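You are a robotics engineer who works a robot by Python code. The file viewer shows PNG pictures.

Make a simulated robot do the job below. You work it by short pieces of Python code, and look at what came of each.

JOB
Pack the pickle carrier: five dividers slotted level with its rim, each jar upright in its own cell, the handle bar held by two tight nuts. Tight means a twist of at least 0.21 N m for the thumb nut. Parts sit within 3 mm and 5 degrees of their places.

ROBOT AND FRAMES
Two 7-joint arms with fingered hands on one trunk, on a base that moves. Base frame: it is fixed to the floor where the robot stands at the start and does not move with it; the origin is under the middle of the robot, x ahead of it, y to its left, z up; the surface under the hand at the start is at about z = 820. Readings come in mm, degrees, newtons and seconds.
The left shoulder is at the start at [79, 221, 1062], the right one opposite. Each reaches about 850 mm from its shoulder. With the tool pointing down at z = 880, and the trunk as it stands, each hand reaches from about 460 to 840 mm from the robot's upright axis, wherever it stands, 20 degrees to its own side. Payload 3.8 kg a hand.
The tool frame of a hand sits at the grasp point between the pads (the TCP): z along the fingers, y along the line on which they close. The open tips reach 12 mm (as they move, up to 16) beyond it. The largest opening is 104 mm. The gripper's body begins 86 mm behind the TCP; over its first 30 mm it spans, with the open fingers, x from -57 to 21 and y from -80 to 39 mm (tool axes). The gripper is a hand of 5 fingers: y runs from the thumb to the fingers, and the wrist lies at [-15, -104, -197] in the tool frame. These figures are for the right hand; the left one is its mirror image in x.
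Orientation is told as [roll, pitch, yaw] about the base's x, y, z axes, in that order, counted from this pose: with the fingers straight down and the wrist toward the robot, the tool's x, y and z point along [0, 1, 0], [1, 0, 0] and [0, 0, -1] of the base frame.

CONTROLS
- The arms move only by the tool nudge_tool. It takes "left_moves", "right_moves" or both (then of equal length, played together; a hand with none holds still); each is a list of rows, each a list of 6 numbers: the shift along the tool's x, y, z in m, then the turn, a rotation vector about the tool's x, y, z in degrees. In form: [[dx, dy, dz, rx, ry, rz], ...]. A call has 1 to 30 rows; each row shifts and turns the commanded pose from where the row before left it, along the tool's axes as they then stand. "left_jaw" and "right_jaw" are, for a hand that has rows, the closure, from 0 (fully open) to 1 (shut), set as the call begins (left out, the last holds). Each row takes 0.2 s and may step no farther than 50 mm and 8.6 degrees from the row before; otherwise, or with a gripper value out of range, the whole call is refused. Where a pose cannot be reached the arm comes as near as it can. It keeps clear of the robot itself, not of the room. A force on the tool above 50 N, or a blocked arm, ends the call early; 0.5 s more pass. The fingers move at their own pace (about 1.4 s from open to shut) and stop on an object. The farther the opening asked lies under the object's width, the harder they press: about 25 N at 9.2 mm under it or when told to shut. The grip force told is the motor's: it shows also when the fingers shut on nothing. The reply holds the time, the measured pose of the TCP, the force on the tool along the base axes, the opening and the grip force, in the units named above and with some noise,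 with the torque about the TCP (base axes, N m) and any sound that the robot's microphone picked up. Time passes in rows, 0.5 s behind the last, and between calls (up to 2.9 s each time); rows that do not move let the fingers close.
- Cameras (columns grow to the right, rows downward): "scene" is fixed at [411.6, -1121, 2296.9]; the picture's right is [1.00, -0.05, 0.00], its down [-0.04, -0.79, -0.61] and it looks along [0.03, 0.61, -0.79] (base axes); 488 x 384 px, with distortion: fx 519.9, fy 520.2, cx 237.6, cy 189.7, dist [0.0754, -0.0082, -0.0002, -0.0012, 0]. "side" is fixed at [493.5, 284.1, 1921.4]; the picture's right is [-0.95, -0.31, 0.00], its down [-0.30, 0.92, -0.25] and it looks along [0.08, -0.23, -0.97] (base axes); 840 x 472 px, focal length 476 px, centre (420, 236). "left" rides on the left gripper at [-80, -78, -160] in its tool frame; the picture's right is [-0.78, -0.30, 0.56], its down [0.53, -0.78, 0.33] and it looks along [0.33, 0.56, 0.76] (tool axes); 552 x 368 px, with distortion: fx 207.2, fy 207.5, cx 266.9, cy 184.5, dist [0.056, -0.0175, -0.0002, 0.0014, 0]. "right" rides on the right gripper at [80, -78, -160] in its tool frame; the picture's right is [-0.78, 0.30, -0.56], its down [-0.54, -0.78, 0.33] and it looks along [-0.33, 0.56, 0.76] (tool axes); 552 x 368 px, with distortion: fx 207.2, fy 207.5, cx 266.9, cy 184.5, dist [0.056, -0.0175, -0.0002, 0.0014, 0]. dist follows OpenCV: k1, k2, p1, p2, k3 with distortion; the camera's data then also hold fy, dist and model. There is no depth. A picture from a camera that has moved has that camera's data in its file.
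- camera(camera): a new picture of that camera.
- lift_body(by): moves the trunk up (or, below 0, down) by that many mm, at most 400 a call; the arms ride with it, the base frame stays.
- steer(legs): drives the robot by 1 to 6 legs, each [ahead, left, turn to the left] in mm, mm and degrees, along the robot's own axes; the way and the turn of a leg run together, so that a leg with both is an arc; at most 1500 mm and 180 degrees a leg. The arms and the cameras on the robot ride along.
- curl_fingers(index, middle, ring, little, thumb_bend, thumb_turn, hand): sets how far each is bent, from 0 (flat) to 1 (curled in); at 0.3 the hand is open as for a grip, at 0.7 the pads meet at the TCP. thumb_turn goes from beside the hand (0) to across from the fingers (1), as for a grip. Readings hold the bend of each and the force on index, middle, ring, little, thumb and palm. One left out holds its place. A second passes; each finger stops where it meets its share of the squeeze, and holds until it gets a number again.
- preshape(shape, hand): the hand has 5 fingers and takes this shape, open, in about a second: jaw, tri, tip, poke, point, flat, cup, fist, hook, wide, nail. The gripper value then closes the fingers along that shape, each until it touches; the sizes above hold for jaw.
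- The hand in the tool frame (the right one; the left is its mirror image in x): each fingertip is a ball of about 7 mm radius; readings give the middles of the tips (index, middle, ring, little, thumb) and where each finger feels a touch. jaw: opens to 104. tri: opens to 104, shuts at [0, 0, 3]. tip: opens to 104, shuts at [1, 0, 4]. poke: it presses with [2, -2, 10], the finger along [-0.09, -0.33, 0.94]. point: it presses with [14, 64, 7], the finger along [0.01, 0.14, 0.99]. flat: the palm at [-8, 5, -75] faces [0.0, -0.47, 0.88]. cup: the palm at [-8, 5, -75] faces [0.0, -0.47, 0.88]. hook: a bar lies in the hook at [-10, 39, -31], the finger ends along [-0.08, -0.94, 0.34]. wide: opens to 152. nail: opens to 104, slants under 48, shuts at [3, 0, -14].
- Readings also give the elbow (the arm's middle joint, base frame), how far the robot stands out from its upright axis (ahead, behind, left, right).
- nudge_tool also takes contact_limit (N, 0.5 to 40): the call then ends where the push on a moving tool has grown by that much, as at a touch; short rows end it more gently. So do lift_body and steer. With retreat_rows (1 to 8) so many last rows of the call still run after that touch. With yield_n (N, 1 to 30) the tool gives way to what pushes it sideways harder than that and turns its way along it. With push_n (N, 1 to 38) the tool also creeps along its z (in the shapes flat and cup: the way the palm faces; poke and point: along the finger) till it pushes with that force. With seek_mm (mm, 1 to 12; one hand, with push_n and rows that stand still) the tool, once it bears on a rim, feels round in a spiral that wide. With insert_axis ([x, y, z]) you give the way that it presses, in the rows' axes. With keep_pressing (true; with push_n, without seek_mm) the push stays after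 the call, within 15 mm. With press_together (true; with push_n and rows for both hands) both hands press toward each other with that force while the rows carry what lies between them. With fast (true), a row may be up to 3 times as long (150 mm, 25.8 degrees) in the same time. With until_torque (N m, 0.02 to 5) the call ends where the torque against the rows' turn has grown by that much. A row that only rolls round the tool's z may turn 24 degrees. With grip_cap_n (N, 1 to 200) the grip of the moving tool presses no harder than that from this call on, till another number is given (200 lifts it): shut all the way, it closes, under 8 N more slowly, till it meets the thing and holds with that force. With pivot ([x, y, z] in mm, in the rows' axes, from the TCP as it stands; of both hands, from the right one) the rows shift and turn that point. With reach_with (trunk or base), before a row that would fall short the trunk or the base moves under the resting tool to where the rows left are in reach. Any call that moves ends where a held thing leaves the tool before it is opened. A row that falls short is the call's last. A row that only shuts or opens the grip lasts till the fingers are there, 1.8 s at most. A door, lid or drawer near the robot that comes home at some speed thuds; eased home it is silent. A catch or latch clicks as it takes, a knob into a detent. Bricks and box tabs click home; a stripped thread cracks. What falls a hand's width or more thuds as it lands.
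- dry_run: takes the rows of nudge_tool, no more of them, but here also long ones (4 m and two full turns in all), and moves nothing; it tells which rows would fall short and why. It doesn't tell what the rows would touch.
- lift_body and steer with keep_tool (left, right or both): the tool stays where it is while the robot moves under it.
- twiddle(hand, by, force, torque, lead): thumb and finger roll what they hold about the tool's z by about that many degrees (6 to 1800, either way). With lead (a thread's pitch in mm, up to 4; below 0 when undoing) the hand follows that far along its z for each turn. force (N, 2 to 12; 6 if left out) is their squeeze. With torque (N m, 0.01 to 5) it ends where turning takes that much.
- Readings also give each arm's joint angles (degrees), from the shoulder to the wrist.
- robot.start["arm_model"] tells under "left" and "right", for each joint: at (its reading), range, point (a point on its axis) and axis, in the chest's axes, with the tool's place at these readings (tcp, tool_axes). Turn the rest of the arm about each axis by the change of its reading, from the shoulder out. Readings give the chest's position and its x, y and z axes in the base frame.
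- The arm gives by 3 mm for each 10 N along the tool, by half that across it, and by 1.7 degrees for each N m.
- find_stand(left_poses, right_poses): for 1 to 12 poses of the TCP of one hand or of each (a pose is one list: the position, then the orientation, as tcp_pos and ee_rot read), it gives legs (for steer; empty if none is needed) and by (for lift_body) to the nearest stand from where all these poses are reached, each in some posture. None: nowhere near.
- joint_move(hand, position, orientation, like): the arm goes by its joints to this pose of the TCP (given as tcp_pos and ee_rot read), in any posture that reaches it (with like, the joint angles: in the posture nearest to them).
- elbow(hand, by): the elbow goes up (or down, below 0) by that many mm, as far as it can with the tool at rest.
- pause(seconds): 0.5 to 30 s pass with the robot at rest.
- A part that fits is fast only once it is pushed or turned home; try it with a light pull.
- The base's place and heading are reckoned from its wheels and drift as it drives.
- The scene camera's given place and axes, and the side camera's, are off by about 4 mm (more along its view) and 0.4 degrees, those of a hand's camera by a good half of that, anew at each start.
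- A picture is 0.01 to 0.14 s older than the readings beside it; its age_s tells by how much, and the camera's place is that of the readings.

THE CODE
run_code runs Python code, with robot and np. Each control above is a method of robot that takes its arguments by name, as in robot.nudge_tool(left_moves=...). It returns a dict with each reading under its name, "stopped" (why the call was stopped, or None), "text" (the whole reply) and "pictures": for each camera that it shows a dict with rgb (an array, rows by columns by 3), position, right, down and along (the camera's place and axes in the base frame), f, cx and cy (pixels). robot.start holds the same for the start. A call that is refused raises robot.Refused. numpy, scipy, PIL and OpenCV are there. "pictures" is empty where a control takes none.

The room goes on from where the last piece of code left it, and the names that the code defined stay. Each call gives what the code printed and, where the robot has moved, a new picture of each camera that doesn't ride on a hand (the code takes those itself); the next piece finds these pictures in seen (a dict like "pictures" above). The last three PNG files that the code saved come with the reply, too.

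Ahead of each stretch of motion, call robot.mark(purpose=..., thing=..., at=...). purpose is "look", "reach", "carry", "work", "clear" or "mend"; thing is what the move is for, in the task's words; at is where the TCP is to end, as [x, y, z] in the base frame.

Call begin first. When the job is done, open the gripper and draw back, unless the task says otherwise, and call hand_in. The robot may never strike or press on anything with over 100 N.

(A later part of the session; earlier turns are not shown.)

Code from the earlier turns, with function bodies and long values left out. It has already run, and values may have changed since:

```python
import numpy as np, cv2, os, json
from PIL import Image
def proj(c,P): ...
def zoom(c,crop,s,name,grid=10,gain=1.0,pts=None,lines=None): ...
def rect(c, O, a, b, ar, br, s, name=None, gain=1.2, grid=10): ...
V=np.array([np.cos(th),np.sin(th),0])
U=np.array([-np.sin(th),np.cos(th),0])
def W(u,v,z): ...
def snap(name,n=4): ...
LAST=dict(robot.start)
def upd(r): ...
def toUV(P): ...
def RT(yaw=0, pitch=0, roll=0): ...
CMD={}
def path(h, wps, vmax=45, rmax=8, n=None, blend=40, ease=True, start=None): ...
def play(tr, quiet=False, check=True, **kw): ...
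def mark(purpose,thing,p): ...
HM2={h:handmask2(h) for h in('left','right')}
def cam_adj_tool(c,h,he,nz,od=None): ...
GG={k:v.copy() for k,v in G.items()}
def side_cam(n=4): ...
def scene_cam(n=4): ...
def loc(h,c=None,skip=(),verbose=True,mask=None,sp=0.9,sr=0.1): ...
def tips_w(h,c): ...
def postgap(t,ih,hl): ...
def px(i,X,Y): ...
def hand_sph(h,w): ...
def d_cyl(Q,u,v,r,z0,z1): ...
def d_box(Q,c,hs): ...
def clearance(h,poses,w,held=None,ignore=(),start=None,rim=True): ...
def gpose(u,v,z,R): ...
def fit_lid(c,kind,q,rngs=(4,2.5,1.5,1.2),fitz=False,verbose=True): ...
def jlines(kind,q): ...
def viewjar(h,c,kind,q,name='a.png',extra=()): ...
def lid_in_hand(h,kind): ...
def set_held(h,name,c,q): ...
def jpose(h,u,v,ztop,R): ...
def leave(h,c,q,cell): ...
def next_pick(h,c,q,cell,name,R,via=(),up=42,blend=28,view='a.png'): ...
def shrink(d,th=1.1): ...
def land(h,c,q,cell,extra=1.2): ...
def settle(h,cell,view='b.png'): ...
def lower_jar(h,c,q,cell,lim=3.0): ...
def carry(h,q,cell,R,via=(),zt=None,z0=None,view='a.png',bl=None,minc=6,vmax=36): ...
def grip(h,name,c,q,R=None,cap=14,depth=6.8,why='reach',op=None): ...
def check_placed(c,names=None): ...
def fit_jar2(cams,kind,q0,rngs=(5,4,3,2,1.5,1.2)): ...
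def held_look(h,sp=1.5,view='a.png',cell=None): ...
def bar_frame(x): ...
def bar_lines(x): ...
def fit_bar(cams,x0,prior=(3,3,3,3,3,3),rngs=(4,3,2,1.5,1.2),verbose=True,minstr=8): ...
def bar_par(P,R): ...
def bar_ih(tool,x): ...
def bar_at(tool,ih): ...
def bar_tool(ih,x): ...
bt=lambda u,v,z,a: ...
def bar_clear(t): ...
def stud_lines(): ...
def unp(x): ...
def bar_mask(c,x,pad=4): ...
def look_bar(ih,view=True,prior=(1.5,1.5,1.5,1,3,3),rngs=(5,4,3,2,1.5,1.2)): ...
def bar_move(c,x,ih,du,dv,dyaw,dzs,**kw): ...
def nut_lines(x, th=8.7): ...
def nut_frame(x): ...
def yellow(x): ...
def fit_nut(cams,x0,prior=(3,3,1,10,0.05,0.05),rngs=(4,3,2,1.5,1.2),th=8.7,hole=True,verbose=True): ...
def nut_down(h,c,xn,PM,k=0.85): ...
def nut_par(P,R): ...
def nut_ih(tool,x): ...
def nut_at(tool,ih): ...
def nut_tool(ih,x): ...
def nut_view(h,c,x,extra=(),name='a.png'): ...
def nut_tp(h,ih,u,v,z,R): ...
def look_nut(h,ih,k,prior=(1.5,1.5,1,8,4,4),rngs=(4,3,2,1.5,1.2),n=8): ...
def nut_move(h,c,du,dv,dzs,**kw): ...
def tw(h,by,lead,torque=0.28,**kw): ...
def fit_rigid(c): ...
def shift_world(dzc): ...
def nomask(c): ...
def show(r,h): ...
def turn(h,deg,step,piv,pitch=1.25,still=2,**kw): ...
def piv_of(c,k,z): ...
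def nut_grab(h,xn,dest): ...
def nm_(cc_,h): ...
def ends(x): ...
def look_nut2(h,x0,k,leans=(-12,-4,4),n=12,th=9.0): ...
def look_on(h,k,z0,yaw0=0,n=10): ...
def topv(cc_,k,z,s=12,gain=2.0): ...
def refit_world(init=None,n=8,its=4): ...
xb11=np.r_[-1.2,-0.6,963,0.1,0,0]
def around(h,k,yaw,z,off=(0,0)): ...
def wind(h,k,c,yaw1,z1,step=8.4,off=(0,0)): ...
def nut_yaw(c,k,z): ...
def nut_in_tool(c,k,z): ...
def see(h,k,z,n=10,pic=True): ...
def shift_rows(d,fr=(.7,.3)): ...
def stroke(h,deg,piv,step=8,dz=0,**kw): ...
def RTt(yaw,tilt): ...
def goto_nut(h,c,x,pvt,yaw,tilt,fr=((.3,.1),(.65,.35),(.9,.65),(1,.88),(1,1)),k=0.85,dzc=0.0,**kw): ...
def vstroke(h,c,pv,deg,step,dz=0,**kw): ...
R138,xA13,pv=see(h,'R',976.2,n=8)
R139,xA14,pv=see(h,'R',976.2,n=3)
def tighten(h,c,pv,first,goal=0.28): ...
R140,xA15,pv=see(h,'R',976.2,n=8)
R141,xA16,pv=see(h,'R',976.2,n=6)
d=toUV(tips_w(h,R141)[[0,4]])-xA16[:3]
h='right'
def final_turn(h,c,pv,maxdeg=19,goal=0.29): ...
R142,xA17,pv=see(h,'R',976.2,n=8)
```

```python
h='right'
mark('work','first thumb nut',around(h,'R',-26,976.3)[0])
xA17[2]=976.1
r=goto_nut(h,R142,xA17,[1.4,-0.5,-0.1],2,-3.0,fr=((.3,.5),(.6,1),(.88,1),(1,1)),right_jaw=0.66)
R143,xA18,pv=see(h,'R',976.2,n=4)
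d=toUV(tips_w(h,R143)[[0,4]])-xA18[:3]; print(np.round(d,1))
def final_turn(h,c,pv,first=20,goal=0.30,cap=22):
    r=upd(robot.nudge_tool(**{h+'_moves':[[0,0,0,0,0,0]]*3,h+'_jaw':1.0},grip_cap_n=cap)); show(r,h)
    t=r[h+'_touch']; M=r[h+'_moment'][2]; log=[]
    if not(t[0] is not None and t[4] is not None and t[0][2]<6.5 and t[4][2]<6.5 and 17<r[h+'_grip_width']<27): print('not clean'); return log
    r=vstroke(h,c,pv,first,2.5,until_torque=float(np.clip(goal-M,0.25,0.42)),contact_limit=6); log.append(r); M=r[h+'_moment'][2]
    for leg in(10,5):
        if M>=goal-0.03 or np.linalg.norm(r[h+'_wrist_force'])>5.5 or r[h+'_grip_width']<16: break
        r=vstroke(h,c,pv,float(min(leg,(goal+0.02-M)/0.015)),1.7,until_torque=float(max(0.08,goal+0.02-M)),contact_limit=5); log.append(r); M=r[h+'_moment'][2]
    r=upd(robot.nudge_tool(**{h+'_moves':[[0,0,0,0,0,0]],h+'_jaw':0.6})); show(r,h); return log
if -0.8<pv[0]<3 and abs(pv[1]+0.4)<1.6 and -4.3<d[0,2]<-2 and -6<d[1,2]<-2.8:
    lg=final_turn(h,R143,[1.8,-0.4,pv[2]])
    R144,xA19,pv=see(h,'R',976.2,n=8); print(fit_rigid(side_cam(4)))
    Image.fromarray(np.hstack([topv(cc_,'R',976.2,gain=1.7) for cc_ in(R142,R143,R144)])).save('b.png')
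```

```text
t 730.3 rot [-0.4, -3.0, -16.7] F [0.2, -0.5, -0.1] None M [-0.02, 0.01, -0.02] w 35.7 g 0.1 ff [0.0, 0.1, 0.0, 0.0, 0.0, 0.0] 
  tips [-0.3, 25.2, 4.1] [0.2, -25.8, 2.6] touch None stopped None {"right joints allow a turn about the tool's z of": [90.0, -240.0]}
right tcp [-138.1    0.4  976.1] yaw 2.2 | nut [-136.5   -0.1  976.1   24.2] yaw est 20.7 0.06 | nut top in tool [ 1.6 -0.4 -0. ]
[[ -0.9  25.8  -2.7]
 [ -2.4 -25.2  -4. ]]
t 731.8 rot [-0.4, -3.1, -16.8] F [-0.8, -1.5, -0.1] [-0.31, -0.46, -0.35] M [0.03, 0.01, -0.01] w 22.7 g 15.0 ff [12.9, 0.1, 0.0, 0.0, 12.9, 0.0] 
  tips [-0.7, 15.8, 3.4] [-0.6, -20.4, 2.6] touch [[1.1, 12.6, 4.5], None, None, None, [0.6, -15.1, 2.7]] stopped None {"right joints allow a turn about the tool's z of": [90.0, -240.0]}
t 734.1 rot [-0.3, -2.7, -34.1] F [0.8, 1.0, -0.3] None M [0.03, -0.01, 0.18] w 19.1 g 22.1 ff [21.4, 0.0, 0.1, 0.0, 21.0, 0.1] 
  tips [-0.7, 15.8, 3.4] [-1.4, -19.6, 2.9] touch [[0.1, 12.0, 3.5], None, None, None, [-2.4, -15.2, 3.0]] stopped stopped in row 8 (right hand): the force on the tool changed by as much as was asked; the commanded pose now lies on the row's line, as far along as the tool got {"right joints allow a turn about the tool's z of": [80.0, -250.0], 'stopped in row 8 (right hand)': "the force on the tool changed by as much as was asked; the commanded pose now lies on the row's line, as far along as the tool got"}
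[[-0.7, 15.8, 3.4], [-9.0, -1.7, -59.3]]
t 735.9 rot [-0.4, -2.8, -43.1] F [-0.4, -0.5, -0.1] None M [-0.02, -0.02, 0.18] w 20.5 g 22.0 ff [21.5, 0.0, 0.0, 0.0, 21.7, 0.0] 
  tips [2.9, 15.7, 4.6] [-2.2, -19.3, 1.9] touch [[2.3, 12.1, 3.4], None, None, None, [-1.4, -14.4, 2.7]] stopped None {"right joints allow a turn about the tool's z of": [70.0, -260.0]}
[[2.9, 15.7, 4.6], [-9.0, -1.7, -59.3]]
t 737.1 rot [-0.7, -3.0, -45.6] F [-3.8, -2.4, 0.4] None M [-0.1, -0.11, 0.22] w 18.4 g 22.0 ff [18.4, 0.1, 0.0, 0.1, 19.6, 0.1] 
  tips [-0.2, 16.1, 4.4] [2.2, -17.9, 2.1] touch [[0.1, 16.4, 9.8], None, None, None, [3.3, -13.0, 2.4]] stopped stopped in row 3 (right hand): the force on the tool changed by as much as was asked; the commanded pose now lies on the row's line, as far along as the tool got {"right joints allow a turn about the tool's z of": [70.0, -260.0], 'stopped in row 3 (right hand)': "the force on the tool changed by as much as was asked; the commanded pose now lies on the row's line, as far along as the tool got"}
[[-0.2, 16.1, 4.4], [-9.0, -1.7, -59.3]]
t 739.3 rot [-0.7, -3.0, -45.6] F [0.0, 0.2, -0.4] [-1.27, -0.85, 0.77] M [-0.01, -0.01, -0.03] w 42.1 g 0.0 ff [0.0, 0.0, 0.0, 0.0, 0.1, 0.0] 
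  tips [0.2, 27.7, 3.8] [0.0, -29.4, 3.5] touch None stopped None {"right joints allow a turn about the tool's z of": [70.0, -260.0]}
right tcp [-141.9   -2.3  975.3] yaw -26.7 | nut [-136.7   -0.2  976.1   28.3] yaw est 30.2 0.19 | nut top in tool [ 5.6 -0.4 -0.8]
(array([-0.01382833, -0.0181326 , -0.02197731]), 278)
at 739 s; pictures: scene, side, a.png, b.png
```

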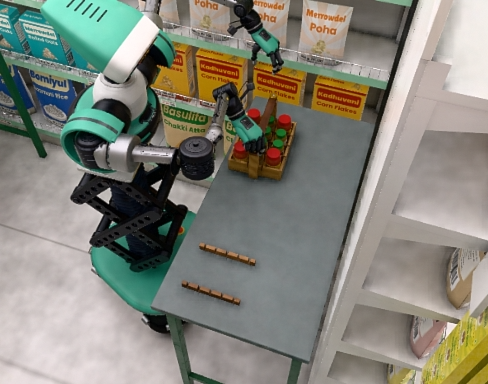

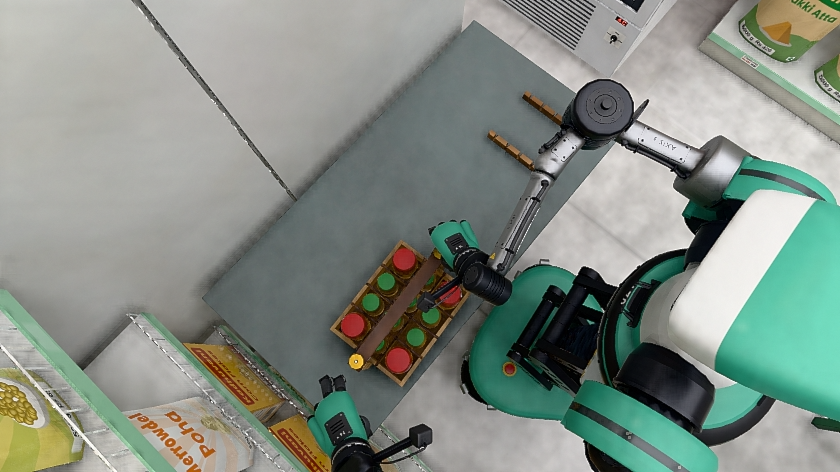

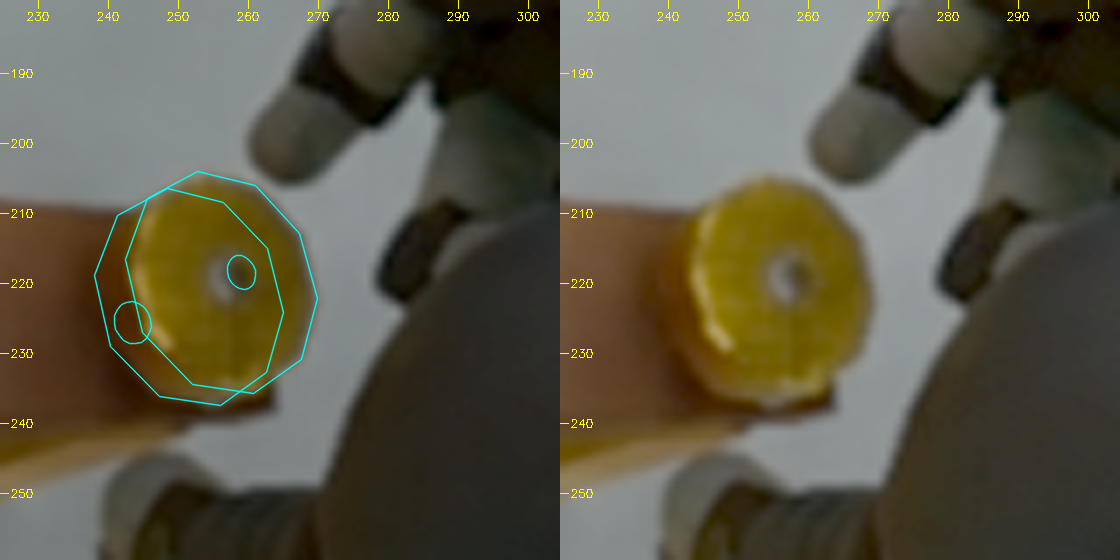

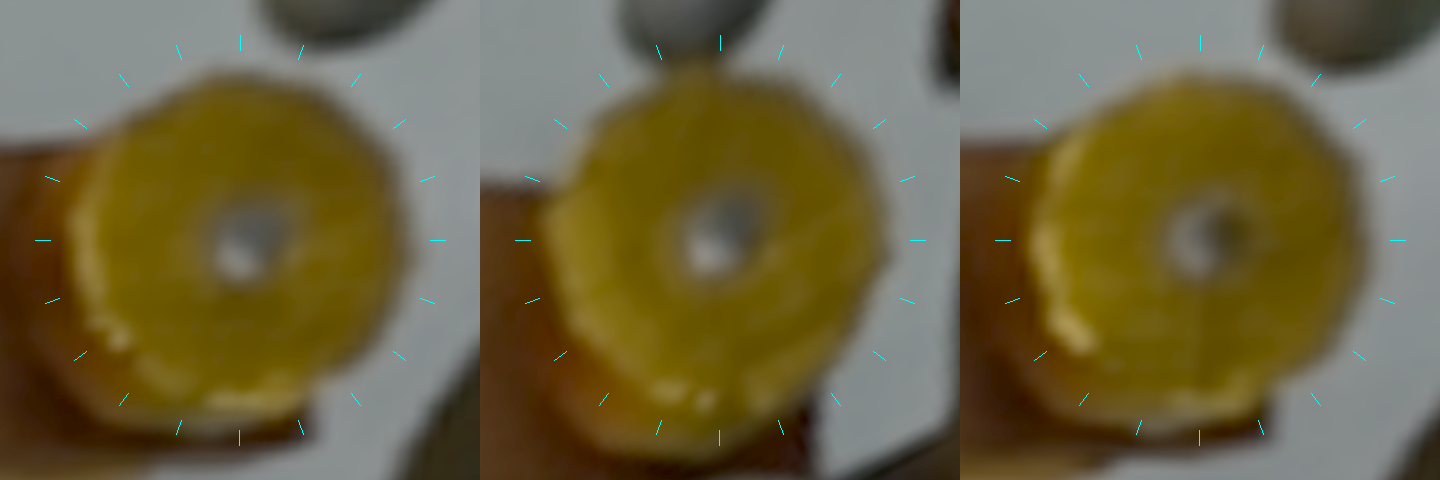

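```python
print([k for k in LAST if k not in robot.start and 'stopped in row' not in k])
h='right'
CMD[h]=list(R144['tool']); p0,R0=CMD[h]
RP=(W(-330,-50,1070),RT(-5))
tr=path(h,[(p0+[0,0,55],R0),RP],vmax=40,blend=25)
mark('clear','pickle carrier',RP[0])
r=play({'right':tr,'left':[tuple(CMD['left'])]},right_jaw=0.0,left_jaw=0.0)
S145=side_cam(16); C145=scene_cam(16); print(fit_rigid(S145)); check_placed(S145)
Image.fromarray(rect(S145,W(0,0,871.4),-U,V,(-175,180),(-140,125),4,None,gain=1.5,grid=10)).save('a.png')
q=proj(C145,[W(0,0,900)])[0]; x0,y0=int(q[0])-60,int(q[1])-55
Image.fromarray(zoom(C145,(x0,y0,x0+120,y0+120),8,None,gain=1.5,grid=0)).save('b.png')
L145=loc('left',c=snap('left',8),mask=HM2['left']|bar_mask(cam_adj_tool(snap('left',1),'left',GG['left'],np.zeros(6),GG['od']),xb11),sp=1.5,sr=0.15); check_placed(L145)
Image.fromarray(cv2.resize(L145['rgb'],None,fx=2.4,fy=2.4,interpolation=cv2.INTER_CUBIC)).save('l.png')
```

```text
["left joints allow a turn about the tool's z of", 'left_touch', 'left_mean force', 'right_mean force', "right joints allow a turn about the tool's z of", 'right_touch', 'fingers rolled', 'strokes']
right t 741.4 tcp [-328.1  -38.5 1068.9] cmd [-330.  -50. 1070.] rot [ 0.2  0.1 -1.8] F [0.0, -0.1, -0.4] M [0.01, -0.03, 0.0] w 98.7 g 0.1 ff [0.0, 0.0, 0.0, 0.0, 0.0, 0.0] 
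   q [119.2, 52.1, -96.3, 140.5, 72.4, -90.5, 96.1] elbow [-669.6 -154.5 1275.2] stopped None
left t 741.4 tcp [ 189.8  -71.  1056.7] cmd [ 190.  -50. 1055.] rot [  0.1  -0.1 -14.1] F [-0.1, 0.7, 0.7] M [-0.02, -0.05, 0.04] w 97.7 g 0.0 ff [0.0, 0.1, 0.0, 0.1, 0.0, 0.0] 
   q [55.2, 112.8, -49.0, 119.3, 111.3, -49.3, -12.1] elbow [ 229.5 -497.5 1271.1] stopped None
   extra {"left joints allow a turn about the tool's z of": [100.0, -80.0], "right joints allow a turn about the tool's z of": [120.0, -250.0]}
(array([ 0.00111245, -0.00368188, -0.029531  ]), 306)
A0 G8 [-0.6  1.2] | B0 G7 [0.6 2.6] | B+ G5 [0.3 0. ] | D0 G4 [-1.4  0.4] | D+ R2 [-2.1 -1.1] | A+ R3 [ 0.9 -1.7] | A- R4 [-1.2 -0.4] | C0 G3 [0.  1.5] | B- G6 [ 1.3 -0.4] | C+ G2 [-0.7  2.1] | C- G1 [-1.2  1.9] | D- R1 [-2.1 -1.6] | 
left n 247 nz [-1.19 -0.5   0.25 -0.07 -0.07  0.05] true tcp [ 188.9  -50.3 1054.3] [  0.05  -0.09 -17.96] cmd [ 190.  -50. 1055.] [  0.   0. -18.] true-cmd [-1.1 -0.3 -0.7]
A0 G8 [-0.8 -0. ] | B0 G7 [0.6 2.1] | B+ G5 [ 1.2 -1.7] | D0 G4 [ 0.5 -0.6] | D+ R2 [-0.6 -1.9] | A+ R3 [ 0.3 -2.5] | A- R4 [-1.3 -0.1] | C0 G3 [0.2 0.1] | B- G6 [ 1.2 -0.9] | C+ G2 [0.2 0.1] | C- G1 [-0.7  1.3] | D- R1 [-1.7 -1.5] |
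at 764 s; pictures: scene, side, a.png, b.png, l.png
```

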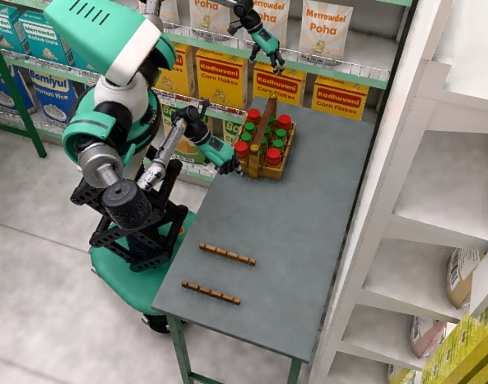

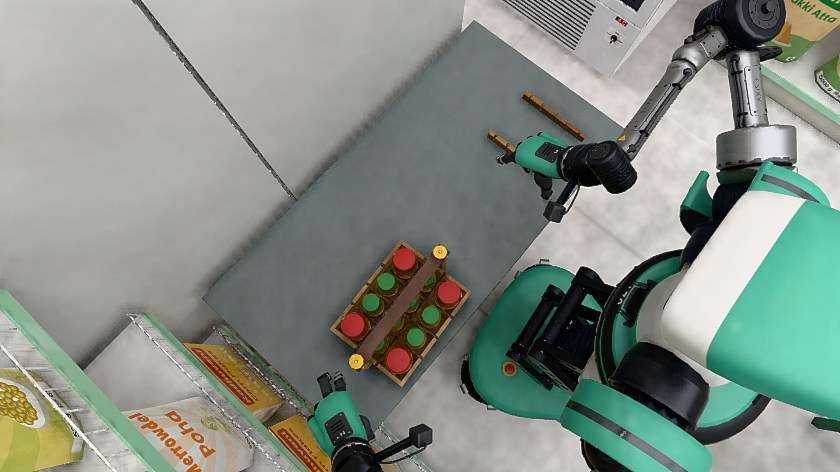

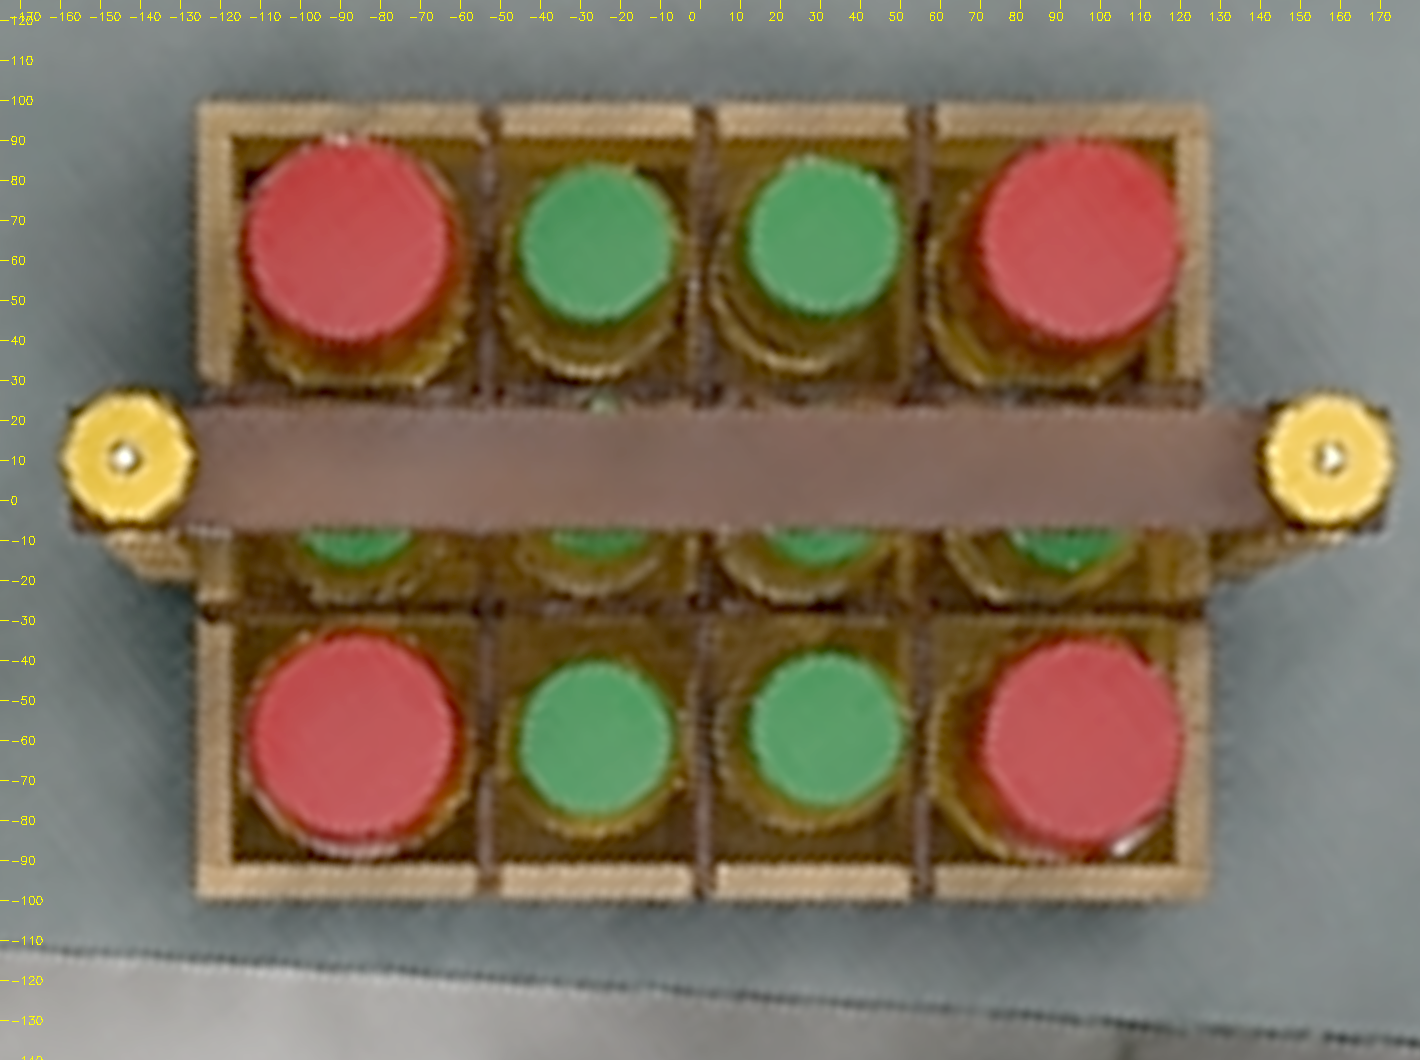

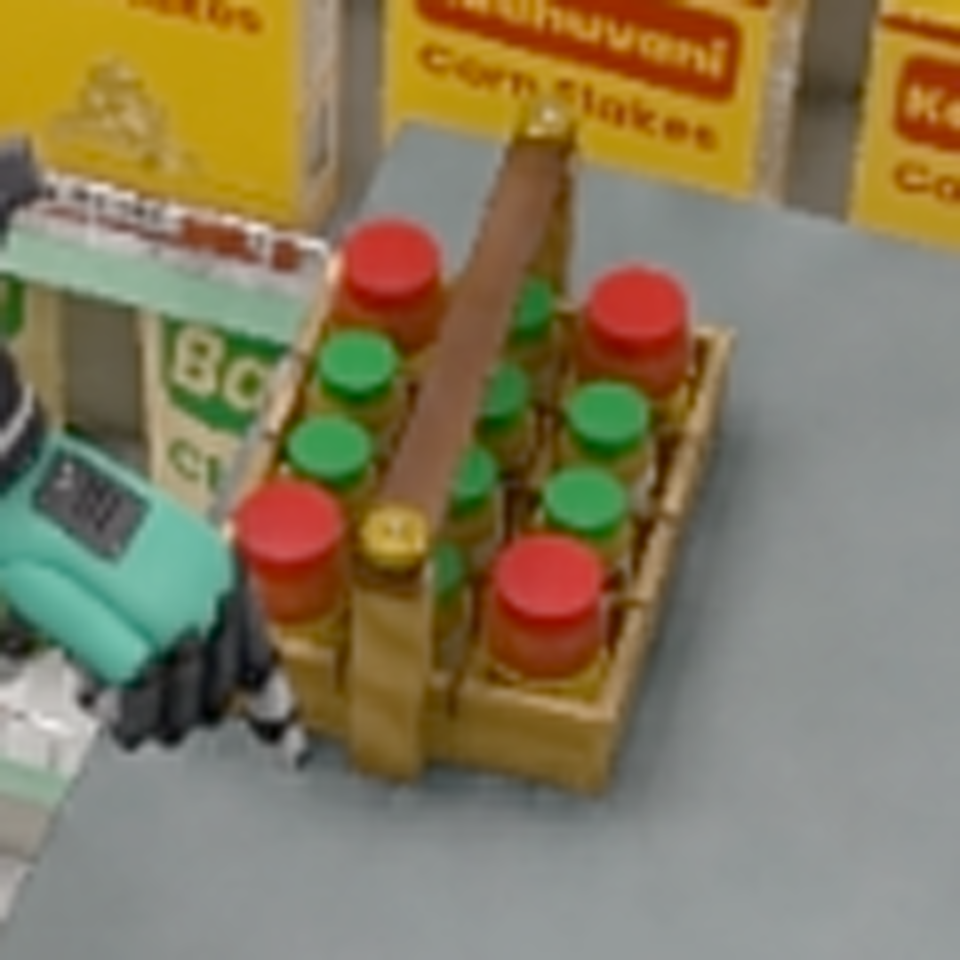

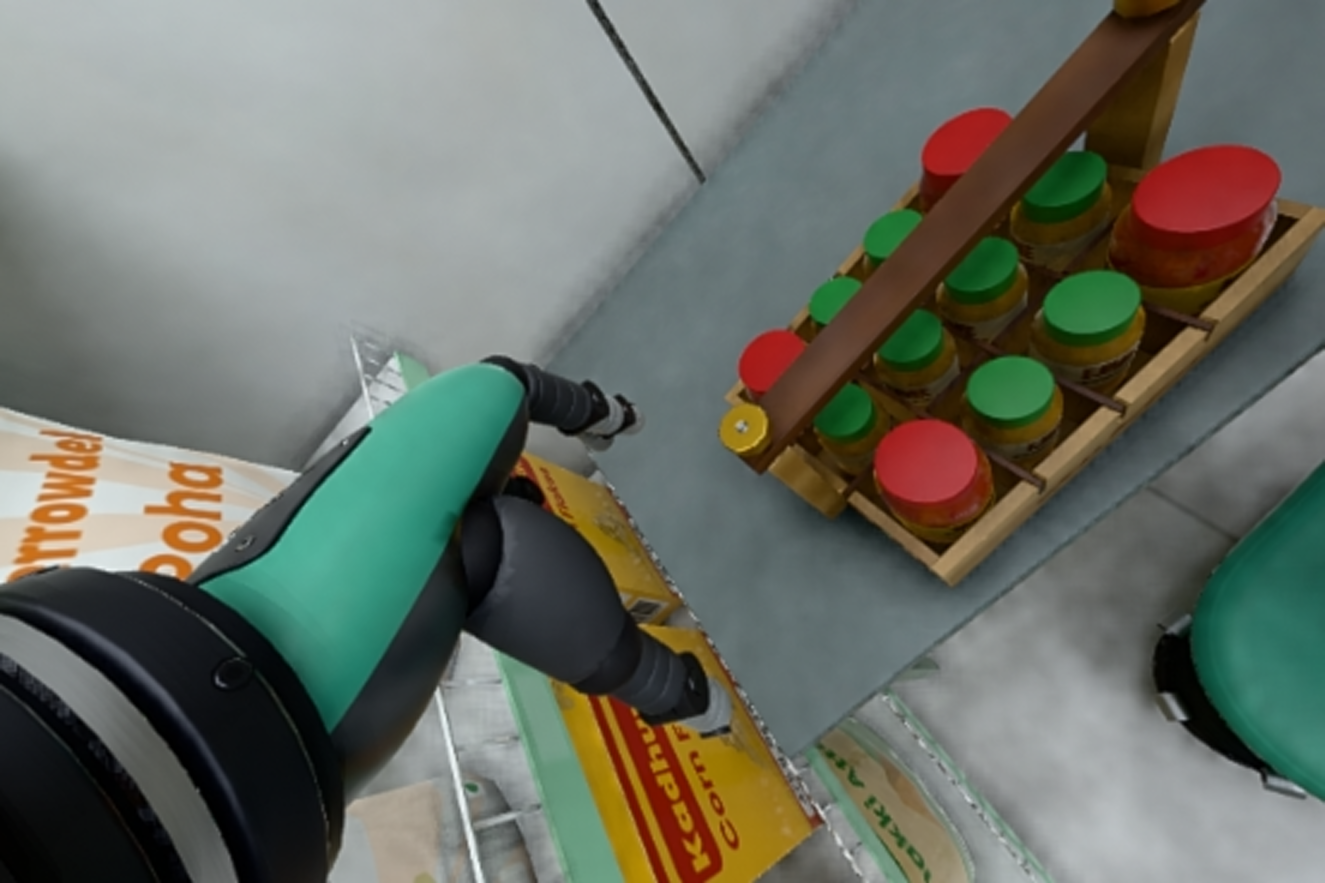

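Request:
hand_in()

```text
Handed in.
```

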